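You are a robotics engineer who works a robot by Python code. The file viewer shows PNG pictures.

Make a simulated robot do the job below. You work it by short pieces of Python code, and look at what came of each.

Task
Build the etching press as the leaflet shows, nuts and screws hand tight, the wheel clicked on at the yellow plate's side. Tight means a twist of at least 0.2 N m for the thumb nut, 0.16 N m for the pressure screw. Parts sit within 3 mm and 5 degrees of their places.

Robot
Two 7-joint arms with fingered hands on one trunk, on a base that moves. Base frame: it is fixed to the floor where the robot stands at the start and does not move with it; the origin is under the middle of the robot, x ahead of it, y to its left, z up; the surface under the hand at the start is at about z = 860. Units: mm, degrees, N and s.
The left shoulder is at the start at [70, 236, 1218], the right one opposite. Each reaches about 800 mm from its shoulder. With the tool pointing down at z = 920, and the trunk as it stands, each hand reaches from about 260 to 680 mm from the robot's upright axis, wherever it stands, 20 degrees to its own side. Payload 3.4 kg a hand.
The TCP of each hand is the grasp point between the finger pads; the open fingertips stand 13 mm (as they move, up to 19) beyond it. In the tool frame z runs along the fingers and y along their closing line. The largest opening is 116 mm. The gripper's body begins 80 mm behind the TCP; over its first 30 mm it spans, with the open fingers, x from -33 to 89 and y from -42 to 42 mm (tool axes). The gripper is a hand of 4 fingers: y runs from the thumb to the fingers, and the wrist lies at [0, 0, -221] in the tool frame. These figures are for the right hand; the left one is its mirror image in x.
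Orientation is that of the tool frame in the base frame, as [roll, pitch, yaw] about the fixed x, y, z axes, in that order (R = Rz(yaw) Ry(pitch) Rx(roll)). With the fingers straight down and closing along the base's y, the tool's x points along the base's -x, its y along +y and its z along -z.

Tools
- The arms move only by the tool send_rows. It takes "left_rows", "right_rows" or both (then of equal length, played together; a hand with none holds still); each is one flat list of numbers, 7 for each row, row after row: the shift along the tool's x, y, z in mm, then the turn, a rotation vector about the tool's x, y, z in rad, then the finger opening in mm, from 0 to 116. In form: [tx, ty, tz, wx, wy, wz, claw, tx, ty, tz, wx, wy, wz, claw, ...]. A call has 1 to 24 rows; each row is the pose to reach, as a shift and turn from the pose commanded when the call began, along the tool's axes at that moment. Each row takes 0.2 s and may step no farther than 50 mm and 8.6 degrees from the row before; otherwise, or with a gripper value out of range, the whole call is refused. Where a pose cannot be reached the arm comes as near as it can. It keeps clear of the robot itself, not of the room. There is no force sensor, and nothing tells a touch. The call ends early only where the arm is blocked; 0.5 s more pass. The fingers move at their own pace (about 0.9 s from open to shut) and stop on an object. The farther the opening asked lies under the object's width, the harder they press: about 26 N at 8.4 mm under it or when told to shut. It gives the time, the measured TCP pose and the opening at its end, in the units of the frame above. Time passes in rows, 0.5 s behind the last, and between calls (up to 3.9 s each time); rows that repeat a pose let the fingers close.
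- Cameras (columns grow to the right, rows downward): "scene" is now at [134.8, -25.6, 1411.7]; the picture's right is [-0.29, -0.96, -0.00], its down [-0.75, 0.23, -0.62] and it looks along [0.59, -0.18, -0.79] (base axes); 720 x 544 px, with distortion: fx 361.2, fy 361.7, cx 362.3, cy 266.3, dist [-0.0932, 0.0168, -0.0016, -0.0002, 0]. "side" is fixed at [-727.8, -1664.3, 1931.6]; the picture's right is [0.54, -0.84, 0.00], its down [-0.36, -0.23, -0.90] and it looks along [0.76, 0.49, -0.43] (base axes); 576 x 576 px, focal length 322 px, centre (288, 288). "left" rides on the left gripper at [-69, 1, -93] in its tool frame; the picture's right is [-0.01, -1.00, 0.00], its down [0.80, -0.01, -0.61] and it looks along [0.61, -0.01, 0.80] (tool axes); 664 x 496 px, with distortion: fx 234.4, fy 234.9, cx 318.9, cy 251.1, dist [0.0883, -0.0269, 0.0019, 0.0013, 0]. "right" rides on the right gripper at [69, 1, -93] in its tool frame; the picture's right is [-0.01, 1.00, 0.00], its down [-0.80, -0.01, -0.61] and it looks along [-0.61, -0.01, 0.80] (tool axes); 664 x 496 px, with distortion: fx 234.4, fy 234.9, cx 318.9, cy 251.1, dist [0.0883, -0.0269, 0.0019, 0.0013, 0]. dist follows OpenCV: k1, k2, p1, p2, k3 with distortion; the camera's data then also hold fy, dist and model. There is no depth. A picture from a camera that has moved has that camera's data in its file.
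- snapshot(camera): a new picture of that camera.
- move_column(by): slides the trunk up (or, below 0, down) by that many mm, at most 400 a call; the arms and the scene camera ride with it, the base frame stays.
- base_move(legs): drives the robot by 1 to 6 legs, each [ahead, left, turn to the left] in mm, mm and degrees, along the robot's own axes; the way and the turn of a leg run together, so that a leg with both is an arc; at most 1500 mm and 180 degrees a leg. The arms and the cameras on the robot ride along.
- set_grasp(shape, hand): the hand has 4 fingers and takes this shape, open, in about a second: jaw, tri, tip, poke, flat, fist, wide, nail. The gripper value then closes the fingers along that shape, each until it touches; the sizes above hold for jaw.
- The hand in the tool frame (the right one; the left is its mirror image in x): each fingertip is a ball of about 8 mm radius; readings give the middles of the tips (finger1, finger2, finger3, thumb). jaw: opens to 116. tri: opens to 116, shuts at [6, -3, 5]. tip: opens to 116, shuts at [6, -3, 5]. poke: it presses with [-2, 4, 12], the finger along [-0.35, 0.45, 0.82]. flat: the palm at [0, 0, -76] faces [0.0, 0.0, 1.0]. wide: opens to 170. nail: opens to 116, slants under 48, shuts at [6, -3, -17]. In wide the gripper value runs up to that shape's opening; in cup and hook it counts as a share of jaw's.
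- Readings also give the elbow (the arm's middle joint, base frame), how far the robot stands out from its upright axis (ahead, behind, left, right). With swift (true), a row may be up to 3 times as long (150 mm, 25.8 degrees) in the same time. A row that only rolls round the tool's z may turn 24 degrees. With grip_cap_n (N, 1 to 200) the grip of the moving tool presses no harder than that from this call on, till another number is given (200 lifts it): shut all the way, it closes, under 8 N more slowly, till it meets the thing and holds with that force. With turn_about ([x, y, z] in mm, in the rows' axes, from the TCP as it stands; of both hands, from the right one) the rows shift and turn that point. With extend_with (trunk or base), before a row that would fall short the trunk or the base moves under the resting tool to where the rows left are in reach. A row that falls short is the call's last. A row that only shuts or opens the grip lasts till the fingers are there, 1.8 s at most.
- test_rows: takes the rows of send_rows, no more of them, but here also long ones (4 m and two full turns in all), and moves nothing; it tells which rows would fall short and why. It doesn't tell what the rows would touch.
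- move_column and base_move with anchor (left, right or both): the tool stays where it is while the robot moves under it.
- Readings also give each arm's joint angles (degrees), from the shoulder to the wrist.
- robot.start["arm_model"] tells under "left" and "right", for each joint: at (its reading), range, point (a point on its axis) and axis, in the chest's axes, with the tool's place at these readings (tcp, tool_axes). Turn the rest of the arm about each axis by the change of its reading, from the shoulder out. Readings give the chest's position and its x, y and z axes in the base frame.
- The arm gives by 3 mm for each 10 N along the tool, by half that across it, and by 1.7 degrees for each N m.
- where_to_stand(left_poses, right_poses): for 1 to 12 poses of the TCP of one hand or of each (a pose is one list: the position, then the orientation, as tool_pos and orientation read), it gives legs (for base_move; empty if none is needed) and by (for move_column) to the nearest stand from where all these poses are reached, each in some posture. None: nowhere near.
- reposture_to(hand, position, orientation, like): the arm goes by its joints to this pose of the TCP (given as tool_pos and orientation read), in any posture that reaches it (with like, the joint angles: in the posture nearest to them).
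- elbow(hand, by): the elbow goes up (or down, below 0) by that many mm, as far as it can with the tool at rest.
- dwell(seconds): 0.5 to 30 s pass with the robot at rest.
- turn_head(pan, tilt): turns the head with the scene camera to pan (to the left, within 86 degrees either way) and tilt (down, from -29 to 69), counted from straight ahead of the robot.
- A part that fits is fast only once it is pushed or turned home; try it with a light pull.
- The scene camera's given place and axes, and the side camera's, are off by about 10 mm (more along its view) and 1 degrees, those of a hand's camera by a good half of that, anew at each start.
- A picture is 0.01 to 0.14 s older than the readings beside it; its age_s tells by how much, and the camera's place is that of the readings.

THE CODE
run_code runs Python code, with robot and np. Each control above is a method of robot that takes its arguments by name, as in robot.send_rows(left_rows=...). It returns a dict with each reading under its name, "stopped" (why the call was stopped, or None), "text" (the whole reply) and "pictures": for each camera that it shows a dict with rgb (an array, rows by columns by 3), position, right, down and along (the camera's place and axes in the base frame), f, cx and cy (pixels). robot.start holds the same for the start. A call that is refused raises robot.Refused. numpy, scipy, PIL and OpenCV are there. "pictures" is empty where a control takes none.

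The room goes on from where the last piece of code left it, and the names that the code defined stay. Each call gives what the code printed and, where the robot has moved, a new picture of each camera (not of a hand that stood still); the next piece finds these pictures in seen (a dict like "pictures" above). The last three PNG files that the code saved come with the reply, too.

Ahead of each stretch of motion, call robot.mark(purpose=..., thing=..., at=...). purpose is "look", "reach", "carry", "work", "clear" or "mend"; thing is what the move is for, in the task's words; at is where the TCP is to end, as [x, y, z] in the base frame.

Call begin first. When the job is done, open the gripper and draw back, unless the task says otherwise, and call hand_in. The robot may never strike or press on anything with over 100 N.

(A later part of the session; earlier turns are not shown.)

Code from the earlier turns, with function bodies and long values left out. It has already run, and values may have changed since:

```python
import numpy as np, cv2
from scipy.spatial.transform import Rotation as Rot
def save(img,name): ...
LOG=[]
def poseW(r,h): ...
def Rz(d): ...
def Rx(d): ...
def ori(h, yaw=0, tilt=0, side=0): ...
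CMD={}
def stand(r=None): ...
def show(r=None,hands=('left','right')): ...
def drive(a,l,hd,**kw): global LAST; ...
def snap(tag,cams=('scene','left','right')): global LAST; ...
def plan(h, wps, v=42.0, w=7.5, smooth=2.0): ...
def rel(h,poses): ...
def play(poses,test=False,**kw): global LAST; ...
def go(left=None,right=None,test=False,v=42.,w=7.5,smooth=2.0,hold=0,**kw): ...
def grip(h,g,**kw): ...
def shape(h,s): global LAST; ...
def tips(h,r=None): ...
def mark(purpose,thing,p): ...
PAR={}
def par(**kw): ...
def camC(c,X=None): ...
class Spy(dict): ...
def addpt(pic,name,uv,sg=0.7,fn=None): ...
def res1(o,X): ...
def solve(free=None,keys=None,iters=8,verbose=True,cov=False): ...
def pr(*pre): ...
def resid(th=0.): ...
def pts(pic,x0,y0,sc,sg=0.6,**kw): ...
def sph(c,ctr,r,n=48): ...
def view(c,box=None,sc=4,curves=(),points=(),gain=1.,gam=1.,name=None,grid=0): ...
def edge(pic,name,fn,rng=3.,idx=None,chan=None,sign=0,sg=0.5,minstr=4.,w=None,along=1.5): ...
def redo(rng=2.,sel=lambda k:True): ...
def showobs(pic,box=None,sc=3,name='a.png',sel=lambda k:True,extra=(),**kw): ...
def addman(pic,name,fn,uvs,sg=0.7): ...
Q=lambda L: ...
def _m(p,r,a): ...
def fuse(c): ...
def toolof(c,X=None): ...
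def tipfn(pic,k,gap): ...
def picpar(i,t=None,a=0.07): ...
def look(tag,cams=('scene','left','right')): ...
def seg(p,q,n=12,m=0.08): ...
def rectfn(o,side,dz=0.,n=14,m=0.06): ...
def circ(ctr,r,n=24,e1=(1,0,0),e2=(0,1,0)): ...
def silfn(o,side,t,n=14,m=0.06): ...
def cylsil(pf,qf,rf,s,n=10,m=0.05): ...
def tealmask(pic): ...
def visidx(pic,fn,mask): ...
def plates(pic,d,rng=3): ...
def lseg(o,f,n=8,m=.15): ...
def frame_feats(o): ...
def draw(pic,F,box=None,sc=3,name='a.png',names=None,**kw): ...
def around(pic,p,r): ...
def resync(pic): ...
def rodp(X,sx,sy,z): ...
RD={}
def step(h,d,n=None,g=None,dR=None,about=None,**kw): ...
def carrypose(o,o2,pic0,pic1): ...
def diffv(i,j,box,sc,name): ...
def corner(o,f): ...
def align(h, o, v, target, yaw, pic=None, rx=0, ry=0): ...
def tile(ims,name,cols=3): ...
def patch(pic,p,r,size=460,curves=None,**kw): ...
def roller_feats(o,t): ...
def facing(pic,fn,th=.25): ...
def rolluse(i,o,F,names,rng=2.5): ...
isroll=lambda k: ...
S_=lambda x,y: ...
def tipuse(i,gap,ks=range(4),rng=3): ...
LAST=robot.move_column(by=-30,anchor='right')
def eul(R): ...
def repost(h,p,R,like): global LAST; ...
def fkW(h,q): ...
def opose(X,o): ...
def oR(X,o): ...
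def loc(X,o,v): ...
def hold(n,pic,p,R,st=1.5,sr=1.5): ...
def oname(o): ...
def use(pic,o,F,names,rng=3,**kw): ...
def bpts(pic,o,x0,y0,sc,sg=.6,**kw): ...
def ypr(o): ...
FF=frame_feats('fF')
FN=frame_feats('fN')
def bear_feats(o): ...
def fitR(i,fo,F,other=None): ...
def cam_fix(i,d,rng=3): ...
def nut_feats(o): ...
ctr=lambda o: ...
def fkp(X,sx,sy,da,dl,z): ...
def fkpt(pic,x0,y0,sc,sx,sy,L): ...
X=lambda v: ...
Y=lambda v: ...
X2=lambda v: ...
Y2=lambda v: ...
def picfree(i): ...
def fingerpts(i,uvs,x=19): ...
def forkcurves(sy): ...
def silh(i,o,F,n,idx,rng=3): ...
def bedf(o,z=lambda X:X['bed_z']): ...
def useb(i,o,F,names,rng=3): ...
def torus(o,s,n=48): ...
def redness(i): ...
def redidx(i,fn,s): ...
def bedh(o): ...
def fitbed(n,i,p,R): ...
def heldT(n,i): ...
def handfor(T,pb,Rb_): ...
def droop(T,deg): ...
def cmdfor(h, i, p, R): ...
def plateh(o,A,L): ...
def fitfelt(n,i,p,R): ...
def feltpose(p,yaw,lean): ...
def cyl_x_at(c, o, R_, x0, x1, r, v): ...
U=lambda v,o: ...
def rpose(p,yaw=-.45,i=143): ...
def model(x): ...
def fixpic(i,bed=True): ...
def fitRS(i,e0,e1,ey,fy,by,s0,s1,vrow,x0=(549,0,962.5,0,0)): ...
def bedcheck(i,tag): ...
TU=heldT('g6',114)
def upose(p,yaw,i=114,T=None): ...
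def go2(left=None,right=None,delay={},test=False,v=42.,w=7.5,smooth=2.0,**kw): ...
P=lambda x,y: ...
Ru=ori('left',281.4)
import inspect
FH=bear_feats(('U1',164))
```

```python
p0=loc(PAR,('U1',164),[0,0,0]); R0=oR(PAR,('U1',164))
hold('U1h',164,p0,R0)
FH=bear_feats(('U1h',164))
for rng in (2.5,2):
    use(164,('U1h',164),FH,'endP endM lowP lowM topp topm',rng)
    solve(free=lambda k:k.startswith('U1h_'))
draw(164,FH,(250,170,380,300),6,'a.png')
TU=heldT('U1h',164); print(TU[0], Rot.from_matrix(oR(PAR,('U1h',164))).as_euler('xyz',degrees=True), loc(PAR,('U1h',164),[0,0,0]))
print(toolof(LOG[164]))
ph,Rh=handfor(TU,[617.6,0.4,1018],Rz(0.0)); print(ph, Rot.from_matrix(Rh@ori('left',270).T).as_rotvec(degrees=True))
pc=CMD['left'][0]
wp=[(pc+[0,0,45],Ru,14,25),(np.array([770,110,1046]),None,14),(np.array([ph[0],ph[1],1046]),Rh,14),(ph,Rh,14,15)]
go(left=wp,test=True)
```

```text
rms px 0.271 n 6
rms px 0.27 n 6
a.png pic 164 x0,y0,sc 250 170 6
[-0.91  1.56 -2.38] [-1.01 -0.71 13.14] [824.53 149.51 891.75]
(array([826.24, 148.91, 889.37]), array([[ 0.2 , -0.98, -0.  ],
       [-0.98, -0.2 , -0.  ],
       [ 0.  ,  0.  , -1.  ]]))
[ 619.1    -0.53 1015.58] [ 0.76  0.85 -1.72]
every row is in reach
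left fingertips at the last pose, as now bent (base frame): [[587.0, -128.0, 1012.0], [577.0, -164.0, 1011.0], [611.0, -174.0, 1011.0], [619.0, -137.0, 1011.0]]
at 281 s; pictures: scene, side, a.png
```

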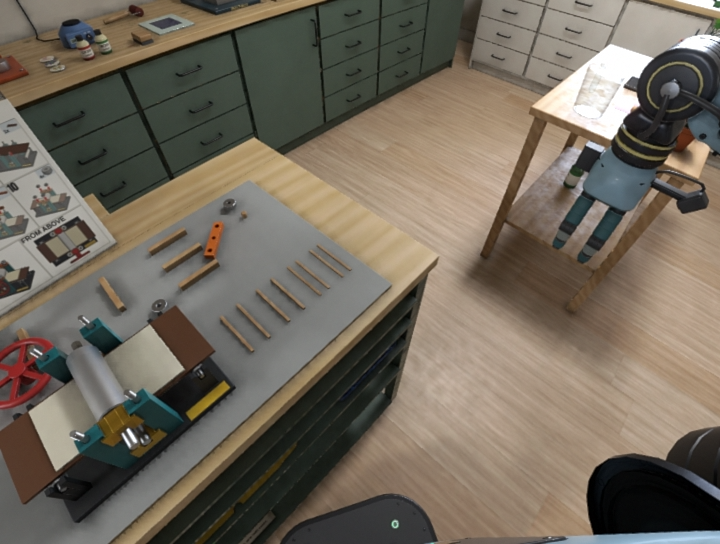

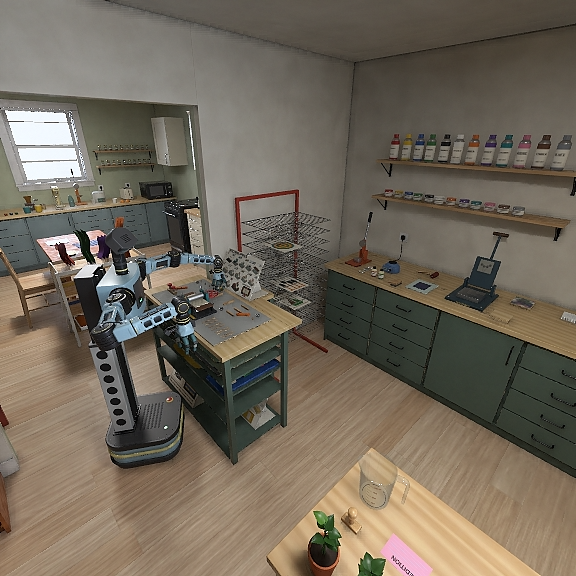

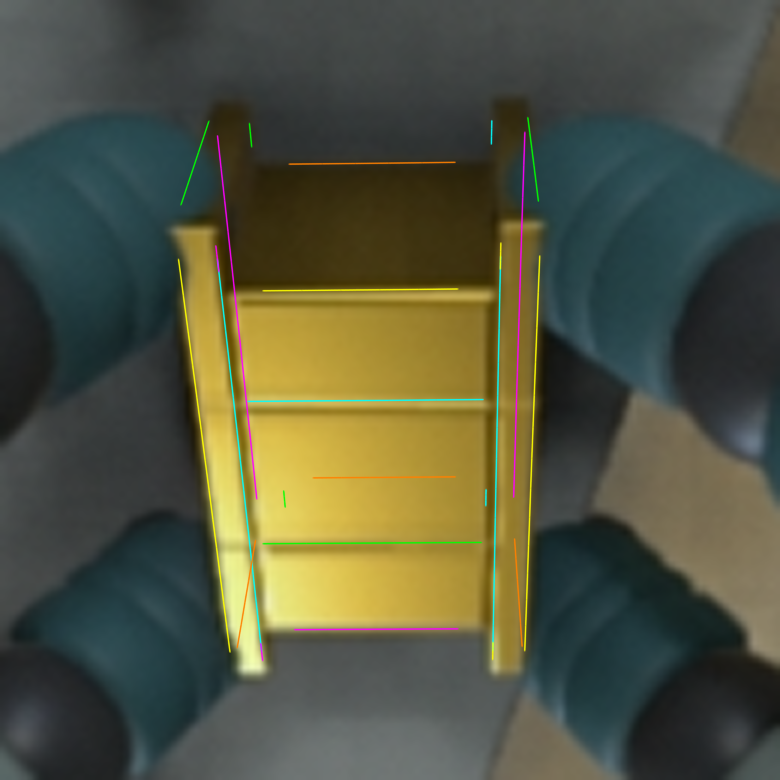

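```python
Rh=ori('left',268.4)
ph=np.array([619.1,-0.5,1016.0])
mark('carry','upper bearing',ph)
wp=[(pc+[0,0,45],Ru,14,25),(np.array([770,110,1046]),None,14),(np.array([ph[0],ph[1],1046]),Rh,14),(ph,Rh,14,15)]
go(left=wp); show(hands=('left',))
I=look('hoverU1',('left','scene'))
i=I['left']
FH=bear_feats(('U1h',i))
draw(i,FH,(200,130,440,370),4,'a.png')
draw(i,FF,(200,130,440,370),4,'b.png')
```

```text
left pos [ 618.3   -2.9 1016.7] z [-0.01  0.   -1.  ] y [-1.    0.03  0.01] gap 21.0 | vs cmd [-0.8 -2.4  0.7] [0.01 0.3  0.  ] q [104, 66, -98, 110, -83, 92, 73]
t 284.3 stand [ 92.  -18.1 -29.9] chest z 1194.9 stopped None
hoverU1 {'left': 165, 'scene': 166}
a.png pic 165 x0,y0,sc 200 130 4
b.png pic 165 x0,y0,sc 200 130 4
at 284 s; pictures: scene, left, side, a.png, b.png
```

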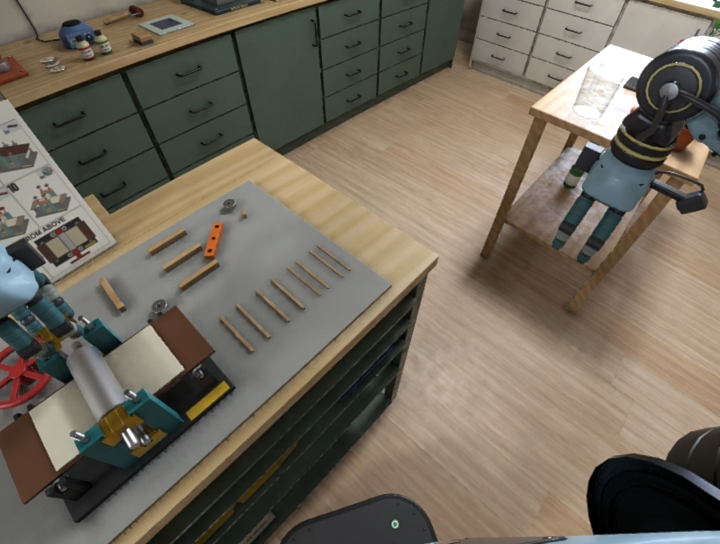

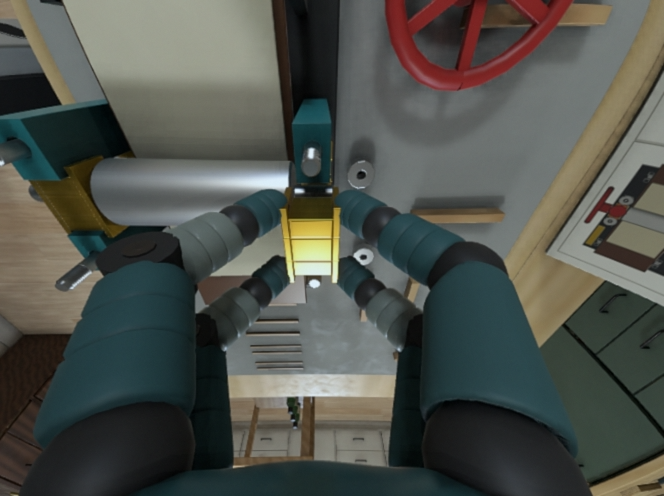

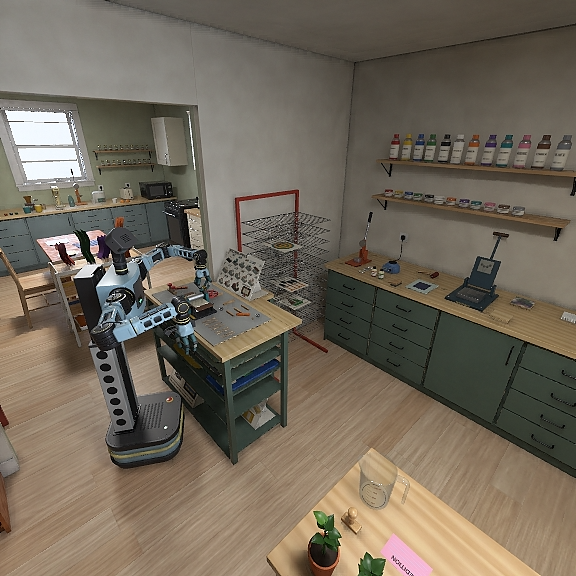

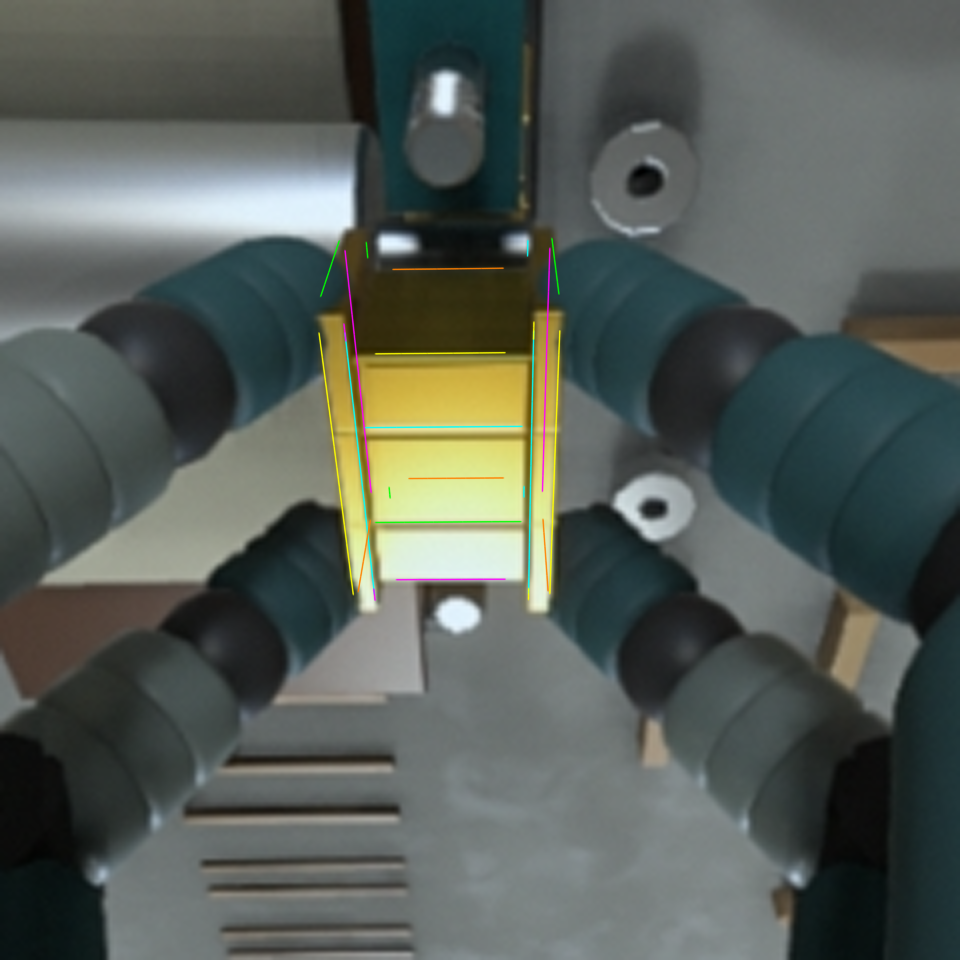

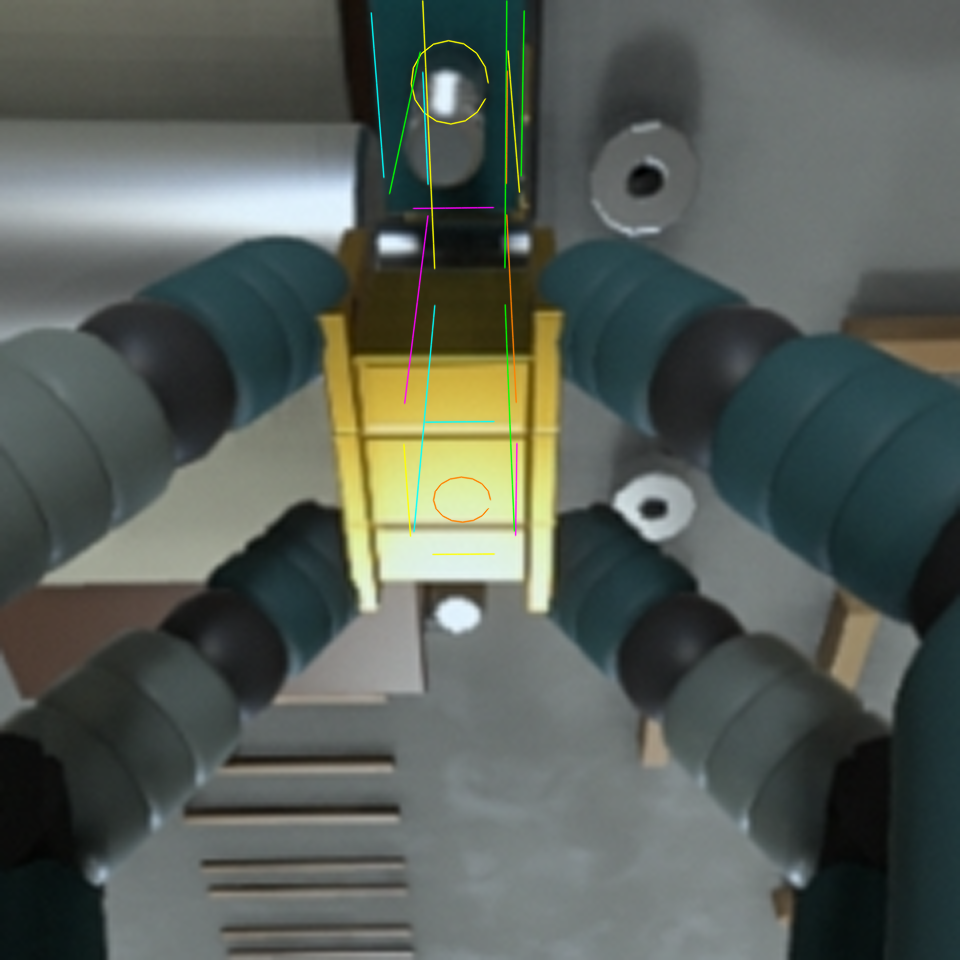

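```python
print(list(FF.keys()))
print(list(RD.keys()) if isinstance(RD,dict) else RD)
for rng in (3,2):
    use(165,'fF',FF,'topOL topIL topNL topFL',rng)
    use(165,'fN',FN,'topFL topOL topIL',rng)
    solve(free=picfree(165))
print(toolof(LOG[165]), LOG[165]['cmd']['left'][0])
draw(165,FF,(270,80,370,300),4,'a.png')
draw(165,FN,(0,80,160,300),4,'b.png')
showobs
```

```text
['holeL', 'topOL', 'topIL', 'topFL', 'vOFL', 'vIFL', 'topNL', 'vONL', 'vINL', 'holeR', 'topOR', 'topIR', 'topFR', 'vOFR', 'vIFR', 'topNR', 'vONR', 'vINR', 'botF', 'sillF', 'botN', 'sillN']
['topFL', 'sFLa', 'sFLb', 'topFR', 'sFRa', 'sFRb', 'topNL', 'sNLa', 'sNLb', 'topNR', 'sNRa', 'sNRb']
rms px 0.737 n 6
rms px 0.708 n 6
(array([ 618.3 ,   -2.14, 1016.64]), array([[-0.03, -1.  , -0.01],
       [-1.  ,  0.03,  0.  ],
       [-0.  ,  0.01, -1.  ]])) [ 619.1   -0.5 1016. ]
a.png pic 165 x0,y0,sc 270 80 4
b.png pic 165 x0,y0,sc 0 80 4
at 284 s; pictures: a.png, b.png
```

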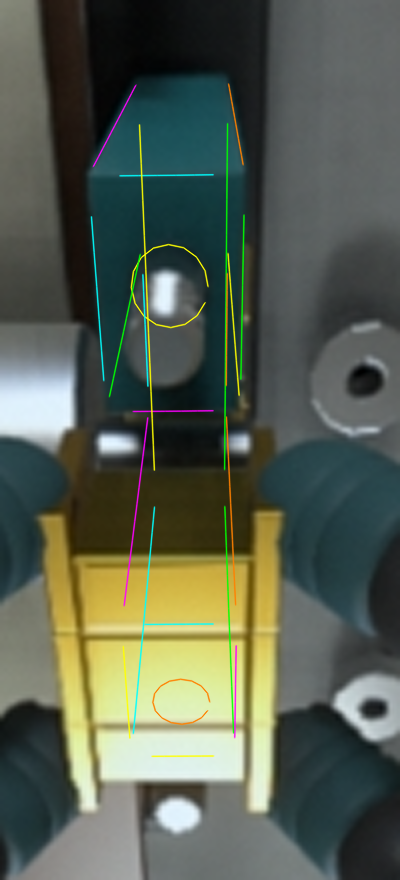

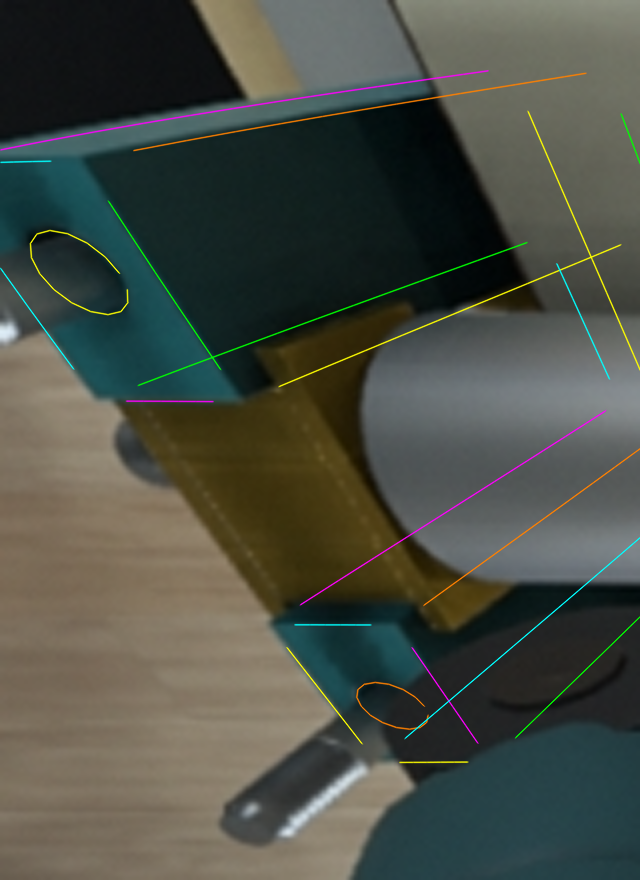

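```python
def crop(i,box,sc=8,gam=.7): return view(i,box,sc,gam=gam)
ims=[crop(153,(280,130,350,215)),crop(157,(280,130,350,215)),crop(165,(280,115,350,200))]
save(np.hstack(ims),'a.png')
for i in (153,156,157,165): print(i,toolof(LOG[i])[0],LOG[i]['cmd']['left'][0], Rot.from_matrix(toolof(LOG[i])[1]@ori('left',270).T).as_rotvec(degrees=True))
print({k:round(float(PAR[k]),2) for k in PAR if k.startswith('fF') or k.startswith('fN') or k.startswith('fr_')})
draw(165,FF,(285,115,345,200),10,'b.png',names=['topOL','topIL','topNL','topFL'],gam=.6)
```

```text
153 [ 482.05    1.01 1004.47] [483.24   1.4  998.71] [-0.47  0.03 -1.02]
156 [ 483.19    1.85 1001.38] [ 483.84    2.05 1001.71] [ 0.2   0.2  -0.69]
157 [482.97   2.53 988.96] [483.54   2.05 988.01] [ 0.18 -0.01 -0.7 ]
165 [ 618.3    -2.14 1016.64] [ 619.1   -0.5 1016. ] [ 0.05  0.3  -1.48]
{'fr_W': 87.27, 'fr_w': 33.43, 'fr_T': 17.71, 'fr_H': 101.05, 'fr_D': 90.08, 'fr_h': 31.93, 'fr_r': 4.66, 'fF_a': 617.27, 'fF_l': 0.08, 'fF_z': 984.71, 'fF_yaw': -0.11, 'fN_a': 481.46, 'fN_l': 1.3, 'fN_z': 984.91, 'fN_yaw': -0.61, 'fF_rx': -0.19, 'fF_ry': -0.12, 'fN_rx': -0.06, 'fN_ry': -0.21}
Traceback (most recent call last):
  File "code190", line 6, in <module>
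    draw(165,FF,(285,115,345,200),10,'b.png',names=['topOL','topIL','topNL','topFL'],gam=.6)
    ~~~~^^^^^^^^^^^^^^^^^^^^^^^^^^^^^^^^^^^^^^^^^^^^^^^^^^^^^^^^^^^^^^^^^^^^^^^^^^^^^^^^^^^^
AttributeError: 'list' object has no attribute 'split'
at 284 s; pictures: a.png
```

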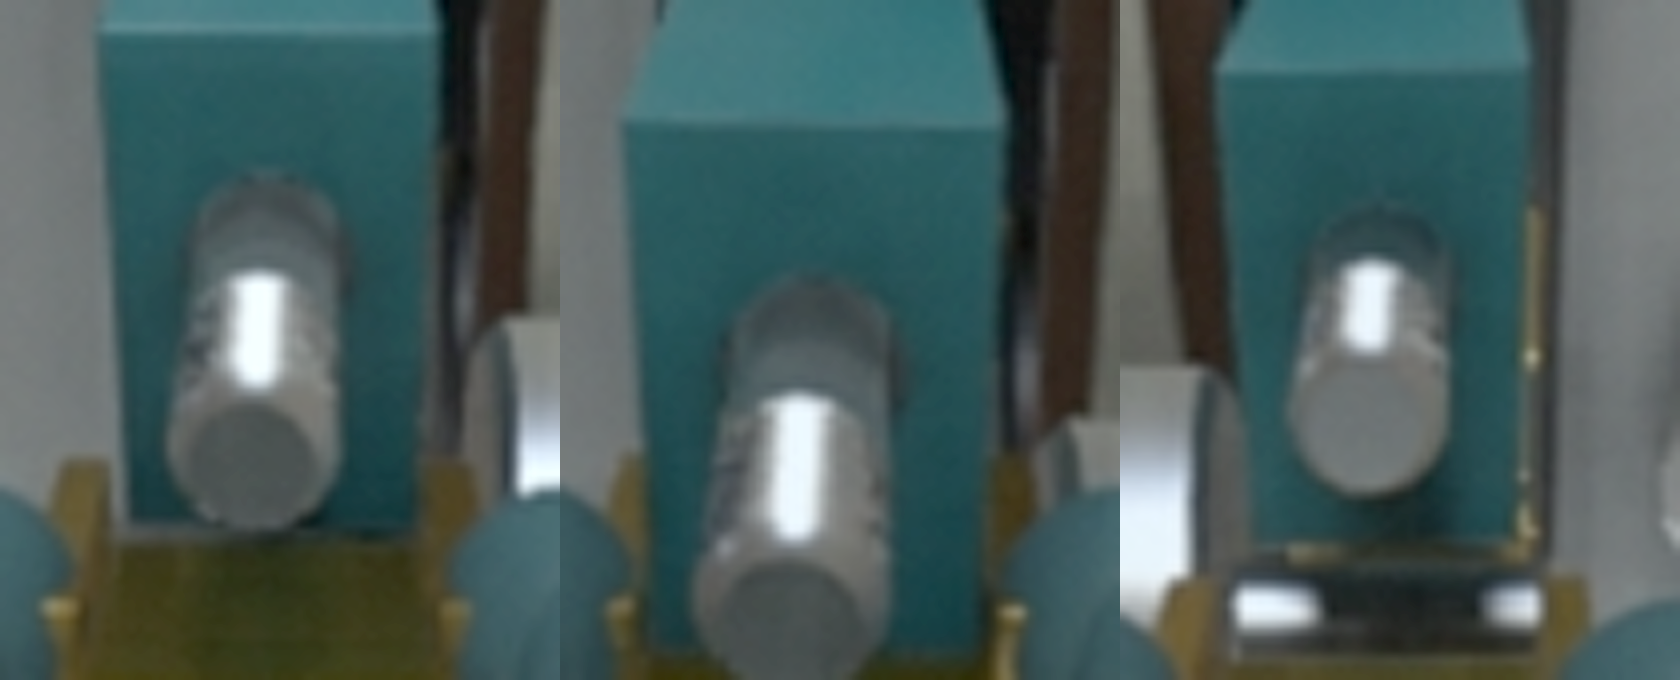

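```python
draw(165,FF,(285,115,345,200),10,'b.png',names='topOL topIL topNL topFL',gam=.6)
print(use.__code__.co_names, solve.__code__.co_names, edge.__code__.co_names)
```

```text
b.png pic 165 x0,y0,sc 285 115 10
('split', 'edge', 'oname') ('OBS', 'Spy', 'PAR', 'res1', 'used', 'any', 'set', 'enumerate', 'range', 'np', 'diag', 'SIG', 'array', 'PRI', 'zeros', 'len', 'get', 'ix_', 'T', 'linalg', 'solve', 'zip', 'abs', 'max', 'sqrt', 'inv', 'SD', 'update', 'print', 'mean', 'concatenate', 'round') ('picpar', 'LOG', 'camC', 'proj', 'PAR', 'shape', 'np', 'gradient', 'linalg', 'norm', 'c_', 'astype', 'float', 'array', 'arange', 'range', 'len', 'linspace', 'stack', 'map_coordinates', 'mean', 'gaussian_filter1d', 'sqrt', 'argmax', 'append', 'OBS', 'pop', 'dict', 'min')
at 284 s; pictures: b.png
```

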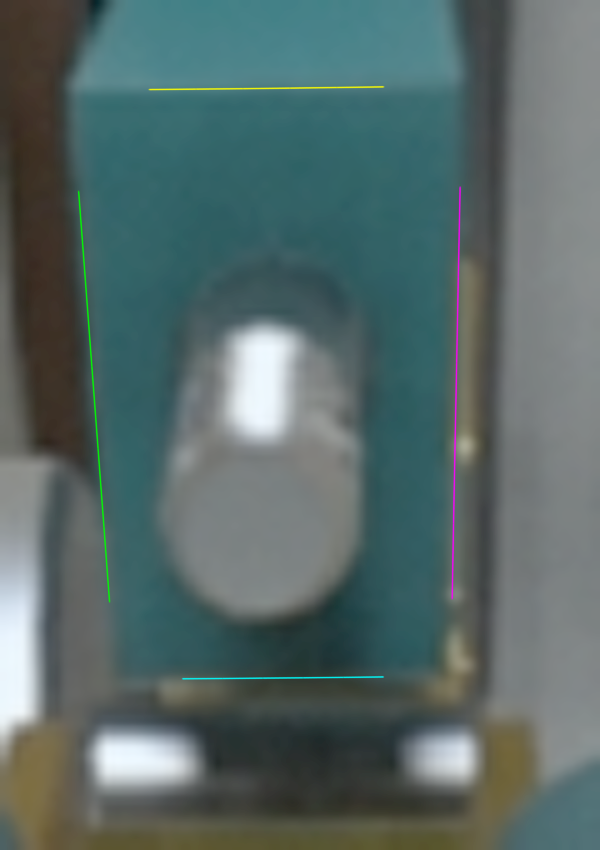

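```python
FH=bear_feats(('U1h',165))
use(165,('U1h',165),FH,'endP endM lowP topp topm',2)
solve(free=lambda k:k.startswith('U1h_'))
pb=loc(PAR,('U1h',165),[0,0,-PAR['be_H']]); print('bottom',pb,'top',loc(PAR,('U1h',165),[0,0,0]),Rot.from_matrix(oR(PAR,('U1h',165))).as_euler('xyz',degrees=True))
pt,Rt=toolof(LOG[165])
yawb=Rot.from_matrix(oR(PAR,('U1h',165))).as_euler('xyz',degrees=True)[2]
dR=Rz(0.0-yawb)
tgt=np.array([617.5,0.4,986.0])
p=tgt+dR@(pt-pb); R=dR@Rt
pc,Rc=cmdfor('left',165,p,R); print(p,pc,Rot.from_matrix(Rc@ori('left',270).T).as_rotvec(degrees=True))
```

```text
rms px 0.364 n 6
bottom [617.18  -1.33 997.64] top [ 616.84   -1.17 1019.16] [-0.41 -0.9   0.27]
[ 618.62   -0.42 1005.  ] [ 619.42    1.22 1004.36] [ 0.   -0.   -1.87]
at 284 s; pictures: none, as the robot has not moved
```

```python
mark('carry','upper bearing',pc)
go(left=[(pc+[0,0,5],Rc,14,8),(pc,Rc,14,6)],smooth=1.0); show(hands=('left',))
i=look('nearU1',('left',))['left']
for rng in (3,2):
    use(i,'fF',FF,'topOL topIL topNL topFL',rng); use(i,'fN',FN,'topFL topOL topIL',rng)
    solve(free=picfree(i))
pb=loc(PAR,('U1h',i),[0,0,-PAR['be_H']]); print('bottom',pb,Rot.from_matrix(oR(PAR,('U1h',i))).as_euler('xyz',degrees=True), toolof(LOG[i])[0])
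save(np.hstack([crop(156,(280,130,350,215)),crop(i,(277,130,347,215))]),'a.png')
```

```text
left pos [ 619.4    0.6 1005.1] z [-0.  0. -1.] y [-1.    0.03  0.  ] gap 21.0 | vs cmd [-0.1 -0.7  0.7] [0.01 0.2  0.27] q [103, 67, -99, 111, -84, 91, 73]
t 285.2 stand [ 92.  -18.1 -29.9] chest z 1194.9 stopped None
nearU1 {'left': 167}
rms px 0.942 n 6
rms px 0.692 n 6
bottom [617.75   1.49 986.3 ] [-0.44 -0.97  0.25] [ 618.84    0.69 1005.3 ]
at 285 s; pictures: scene, left, side, a.png
```

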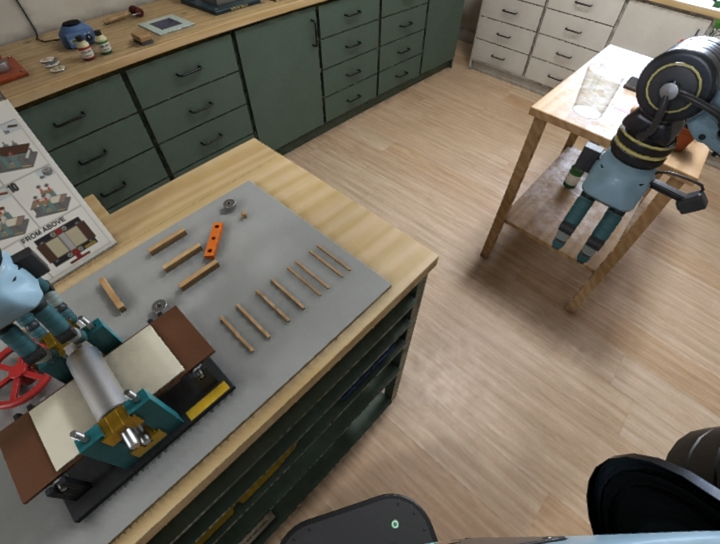

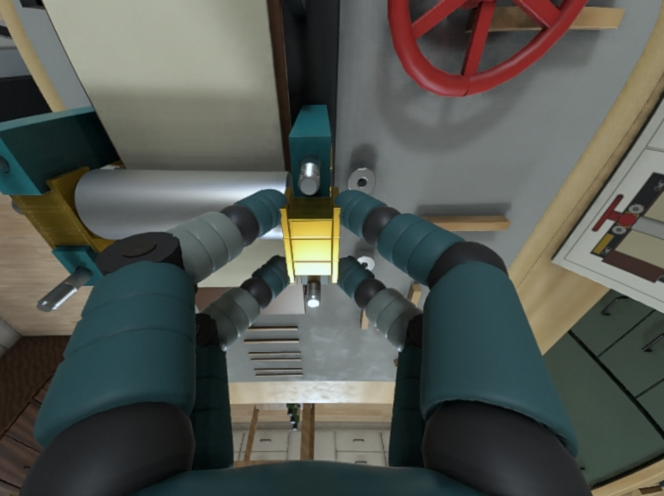

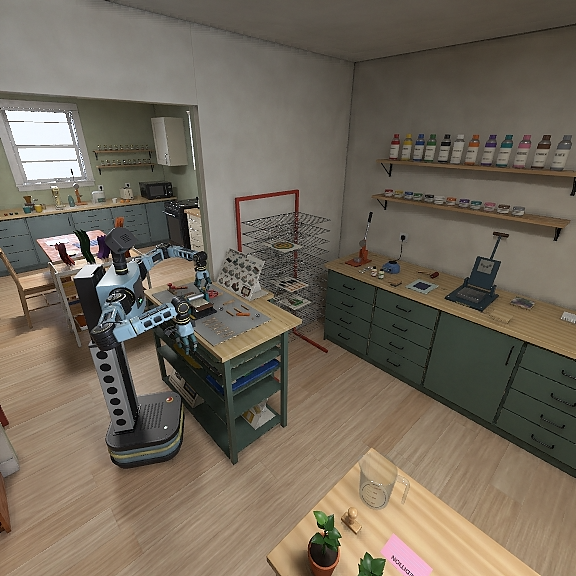

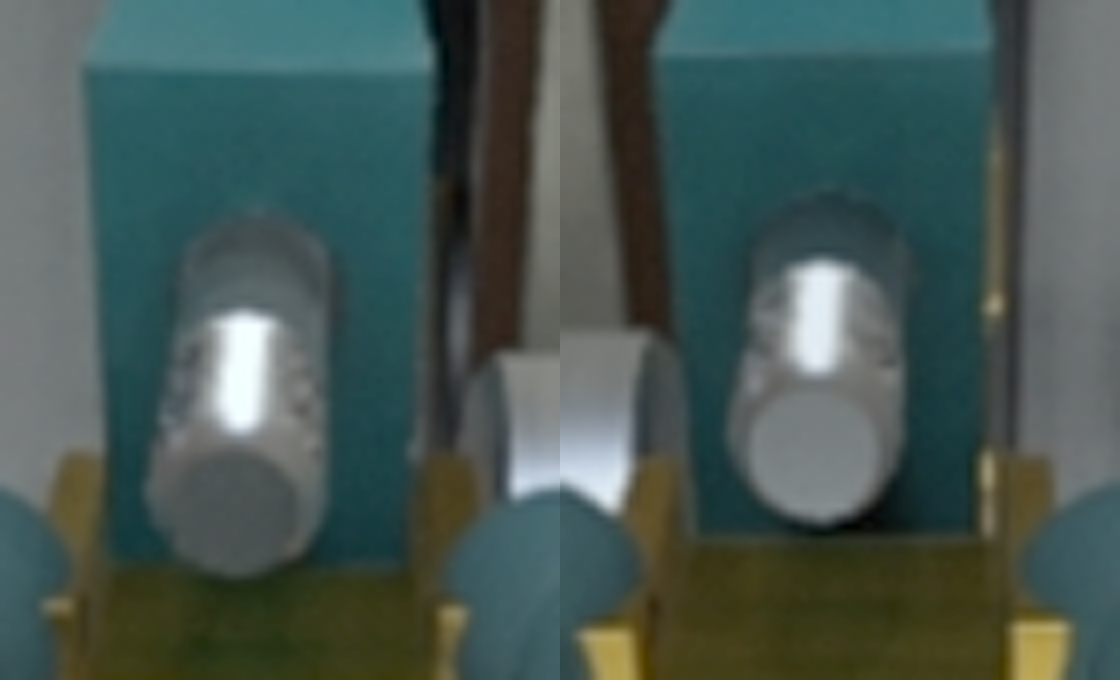

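```python
pc2=CMD['left'][0]+[-0.2,-1.25,0]
mark('carry','upper bearing',[pc2[0],pc2[1],988])
go(left=[(pc2,Rc,14,2),(pc2+[0,0,-4.5],Rc,14,3)],smooth=0.5); show(hands=('left',))
i=look('inU1',('left',))['left']
for rng in (3,2):
    use(i,'fF',FF,'topOL topNL topFL',rng); use(i,'fN',FN,'topFL topIL',rng)
    solve(free=picfree(i))
pb=loc(PAR,('U1h',i),[0,0,-PAR['be_H']]); print('bottom',pb,Rot.from_matrix(oR(PAR,('U1h',i))).as_euler('xyz',degrees=True), toolof(LOG[i])[0])
save(np.hstack([crop(167,(277,130,347,215)),crop(i,(277,130,347,215))]),'a.png')
```

```text
left pos [617.3  -1.3 999.9] z [-0. -0. -1.] y [-1.    0.03  0.  ] gap 21.0 | vs cmd [-2.  -1.3  0. ] [-0.09  0.2   0.27] q [102, 66, -99, 111, -85, 90, 73]
t 286.1 stand [ 92.  -18.1 -29.9] chest z 1194.9 stopped None
inU1 {'left': 168}
rms px 0.195 n 6
rms px 0.47 n 6
bottom [617.23  -0.19 981.04] [-0.53 -0.95  0.22] [ 618.34   -0.97 1000.04]
at 286 s; pictures: scene, left, side, a.png
```

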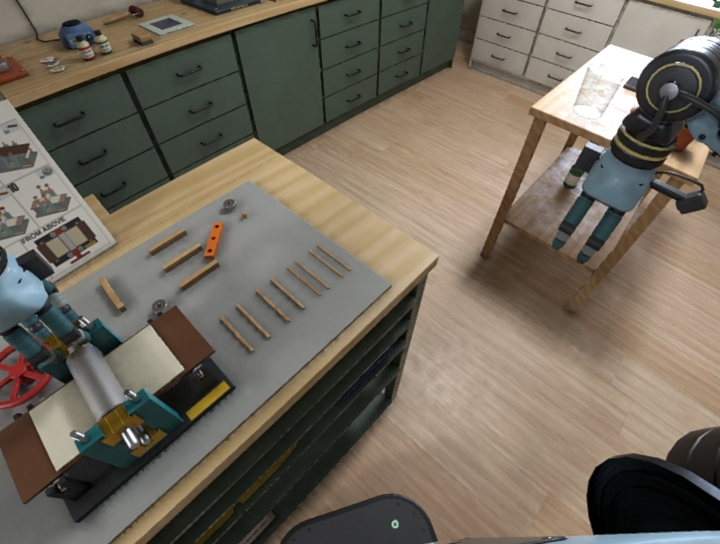

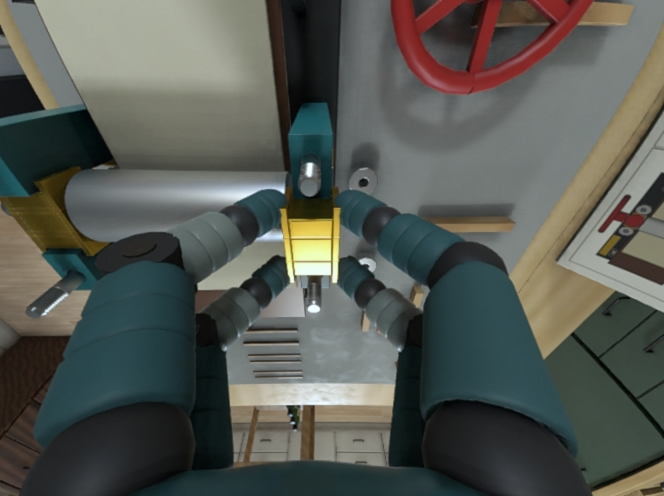

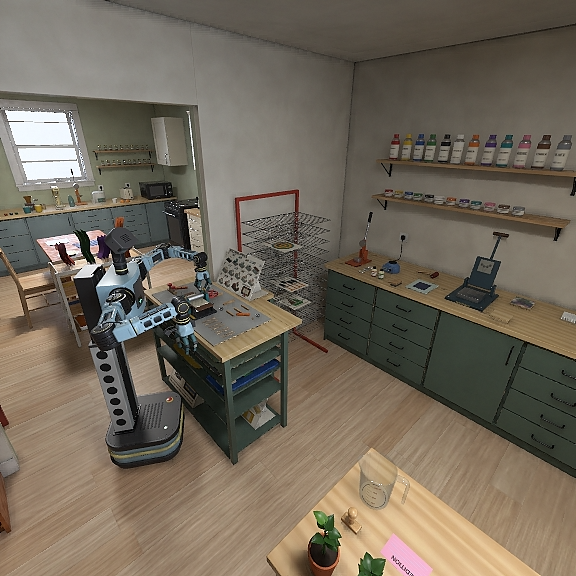

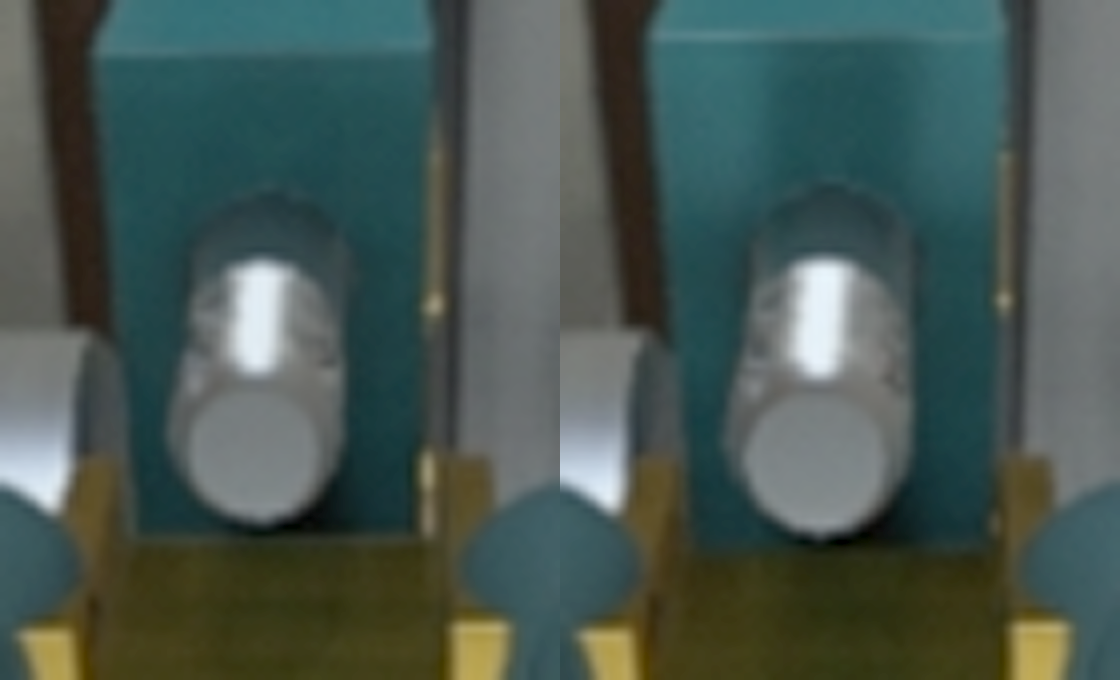

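```python
p=CMD['left'][0].copy(); p[2]=987.5; p[1]+=0.2
go(left=[(p,Rc,14,6)],smooth=1.0); show(hands=('left',))
pz=poseW(LAST,'left')[0][2]
if pz<990:
    mark('clear','upper bearing',p+[0,0,55])
    grip('left',33)
    go(left=[(p+[0,0,55],Rc,33,22)],smooth=1.0); show(hands=('left',))
    I=look('relU1',('left','scene'))
    view(I['left'],(200,100,440,340),4,name='a.png',gam=.8)
```

```text
left pos [618.7  -0.3 989.3] z [-0.01  0.   -1.  ] y [-1.    0.03  0.01] gap 21.1 | vs cmd [-0.6 -0.5  1.8] [0.01 0.3  0.27] q [103, 66, -102, 111, -85, 88, 73]
t 287.3 stand [ 92.  -18.1 -29.9] chest z 1194.6 stopped None
left pos [ 618.1   -1.6 1042.4] z [-0. -0. -1.] y [-1.    0.03  0.  ] gap 32.2 | vs cmd [-1.1 -1.8 -0.1] [-0.09  0.2   0.27] q [107, 66, -98, 110, -80, 95, 73]
t 290.1 stand [ 92.  -18.1 -29.9] chest z 1194.5 stopped None
relU1 {'left': 169, 'scene': 170}
a.png pic 169 x0,y0,sc 200 100 4
at 290 s; pictures: scene, left, side, a.png
```

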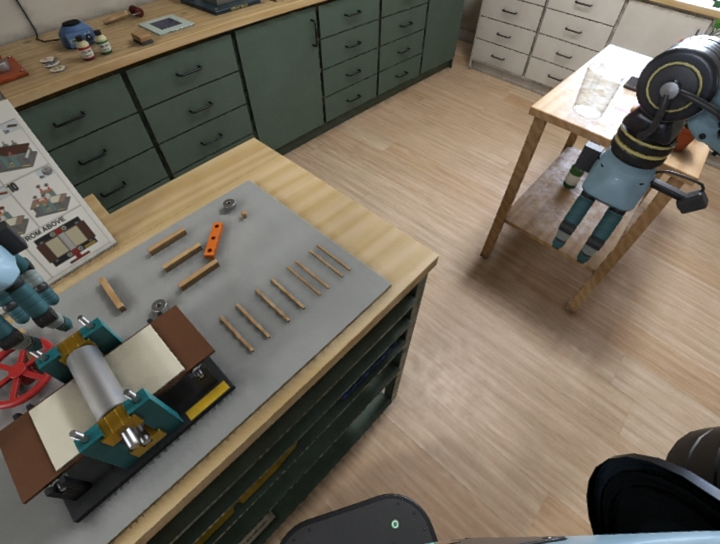

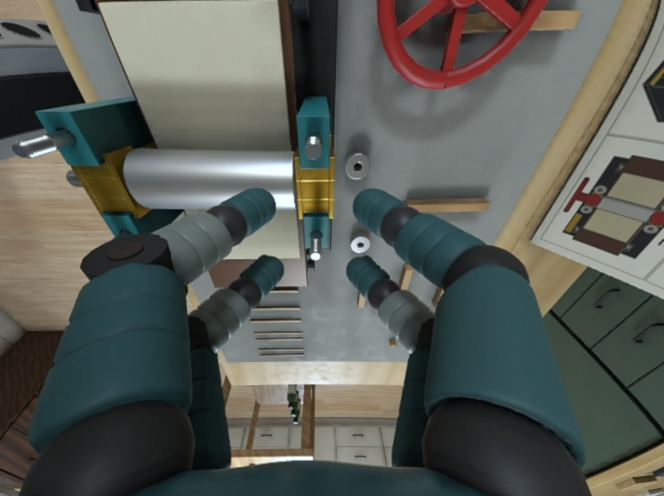

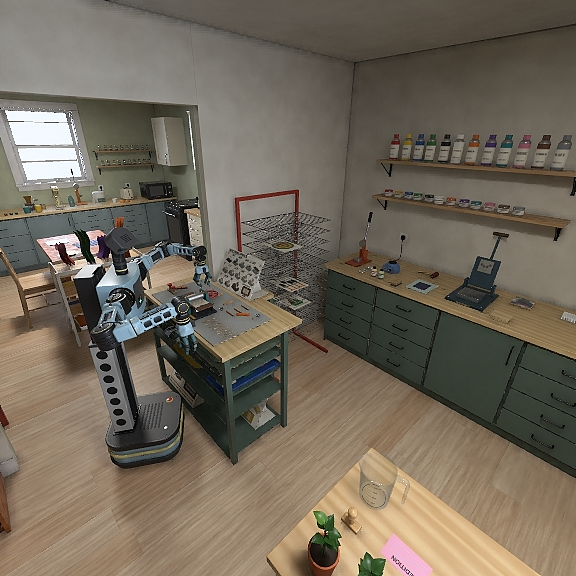

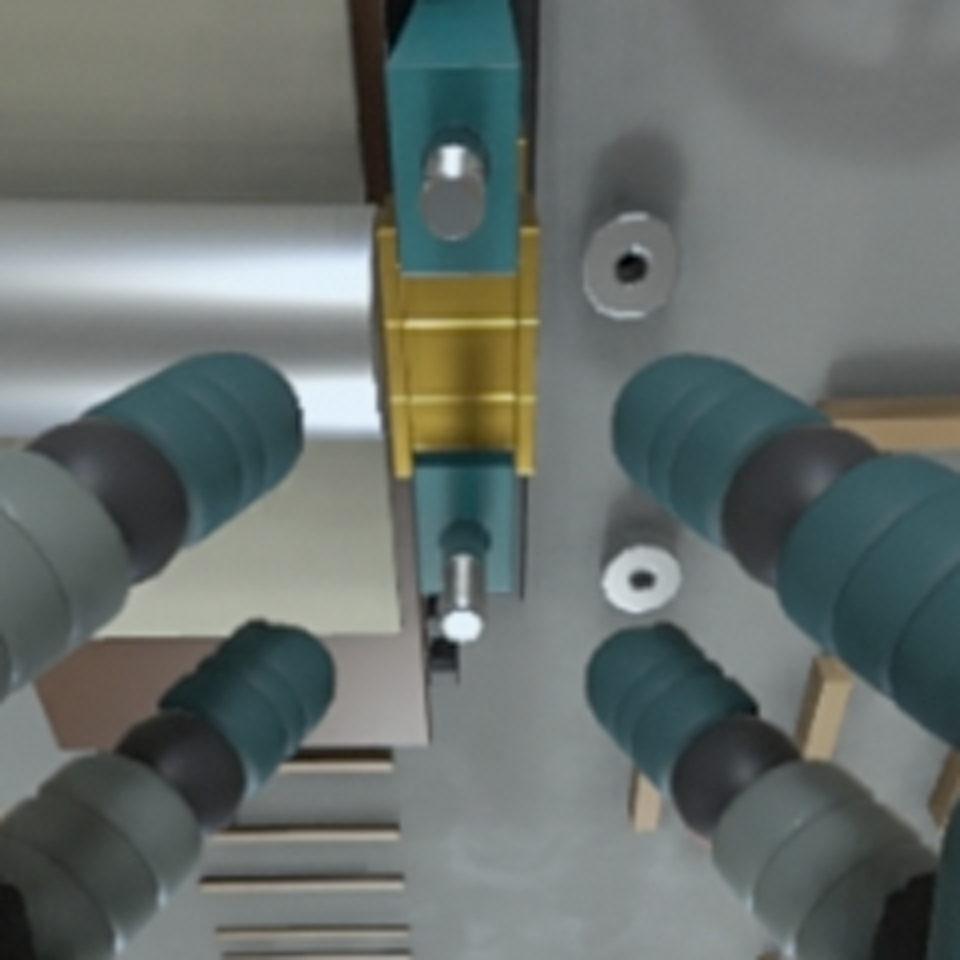

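```python
i=169
for rng in (3,2):
    use(i,'fF',FF,'topOL topIL topNL topFL topIR',rng); use(i,'fN',FN,'topFL topOL topIL topNL',rng)
    solve(free=picfree(i))
print(toolof(LOG[i])[0])
par(U1s_a=(617.3,1),U1s_l=(0.1,.5),U1s_z=(980,3),U1s_yaw=(0,1))
FS=bear_feats('U1s')
for rng in (2.5,1.5):
    use(i,'U1s',FS,'notP notM topp topm',rng); solve(free=lambda k:k.startswith('U1s_'))
print({k:round(float(PAR[k]),2) for k in PAR if k.startswith('U1s')})
draw(i,FS,(280,140,390,270),7,'a.png',names='notP notM topp topm earpP earmP earpM earmM')
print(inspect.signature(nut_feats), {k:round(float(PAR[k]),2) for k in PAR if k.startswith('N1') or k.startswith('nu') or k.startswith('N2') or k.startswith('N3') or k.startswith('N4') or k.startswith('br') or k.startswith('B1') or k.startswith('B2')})
```

```text
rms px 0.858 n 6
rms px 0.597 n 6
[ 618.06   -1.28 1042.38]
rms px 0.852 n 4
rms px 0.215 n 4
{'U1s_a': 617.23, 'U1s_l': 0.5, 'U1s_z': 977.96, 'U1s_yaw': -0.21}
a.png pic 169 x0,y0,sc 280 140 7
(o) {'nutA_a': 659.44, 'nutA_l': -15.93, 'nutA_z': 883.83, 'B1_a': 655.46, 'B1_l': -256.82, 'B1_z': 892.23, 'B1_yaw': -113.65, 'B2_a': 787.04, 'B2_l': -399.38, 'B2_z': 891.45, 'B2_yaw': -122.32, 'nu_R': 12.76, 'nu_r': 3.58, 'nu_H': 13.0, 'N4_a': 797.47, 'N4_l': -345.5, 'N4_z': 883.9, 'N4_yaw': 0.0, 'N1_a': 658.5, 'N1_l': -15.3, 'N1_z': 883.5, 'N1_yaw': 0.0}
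at 290 s; pictures: a.png
```

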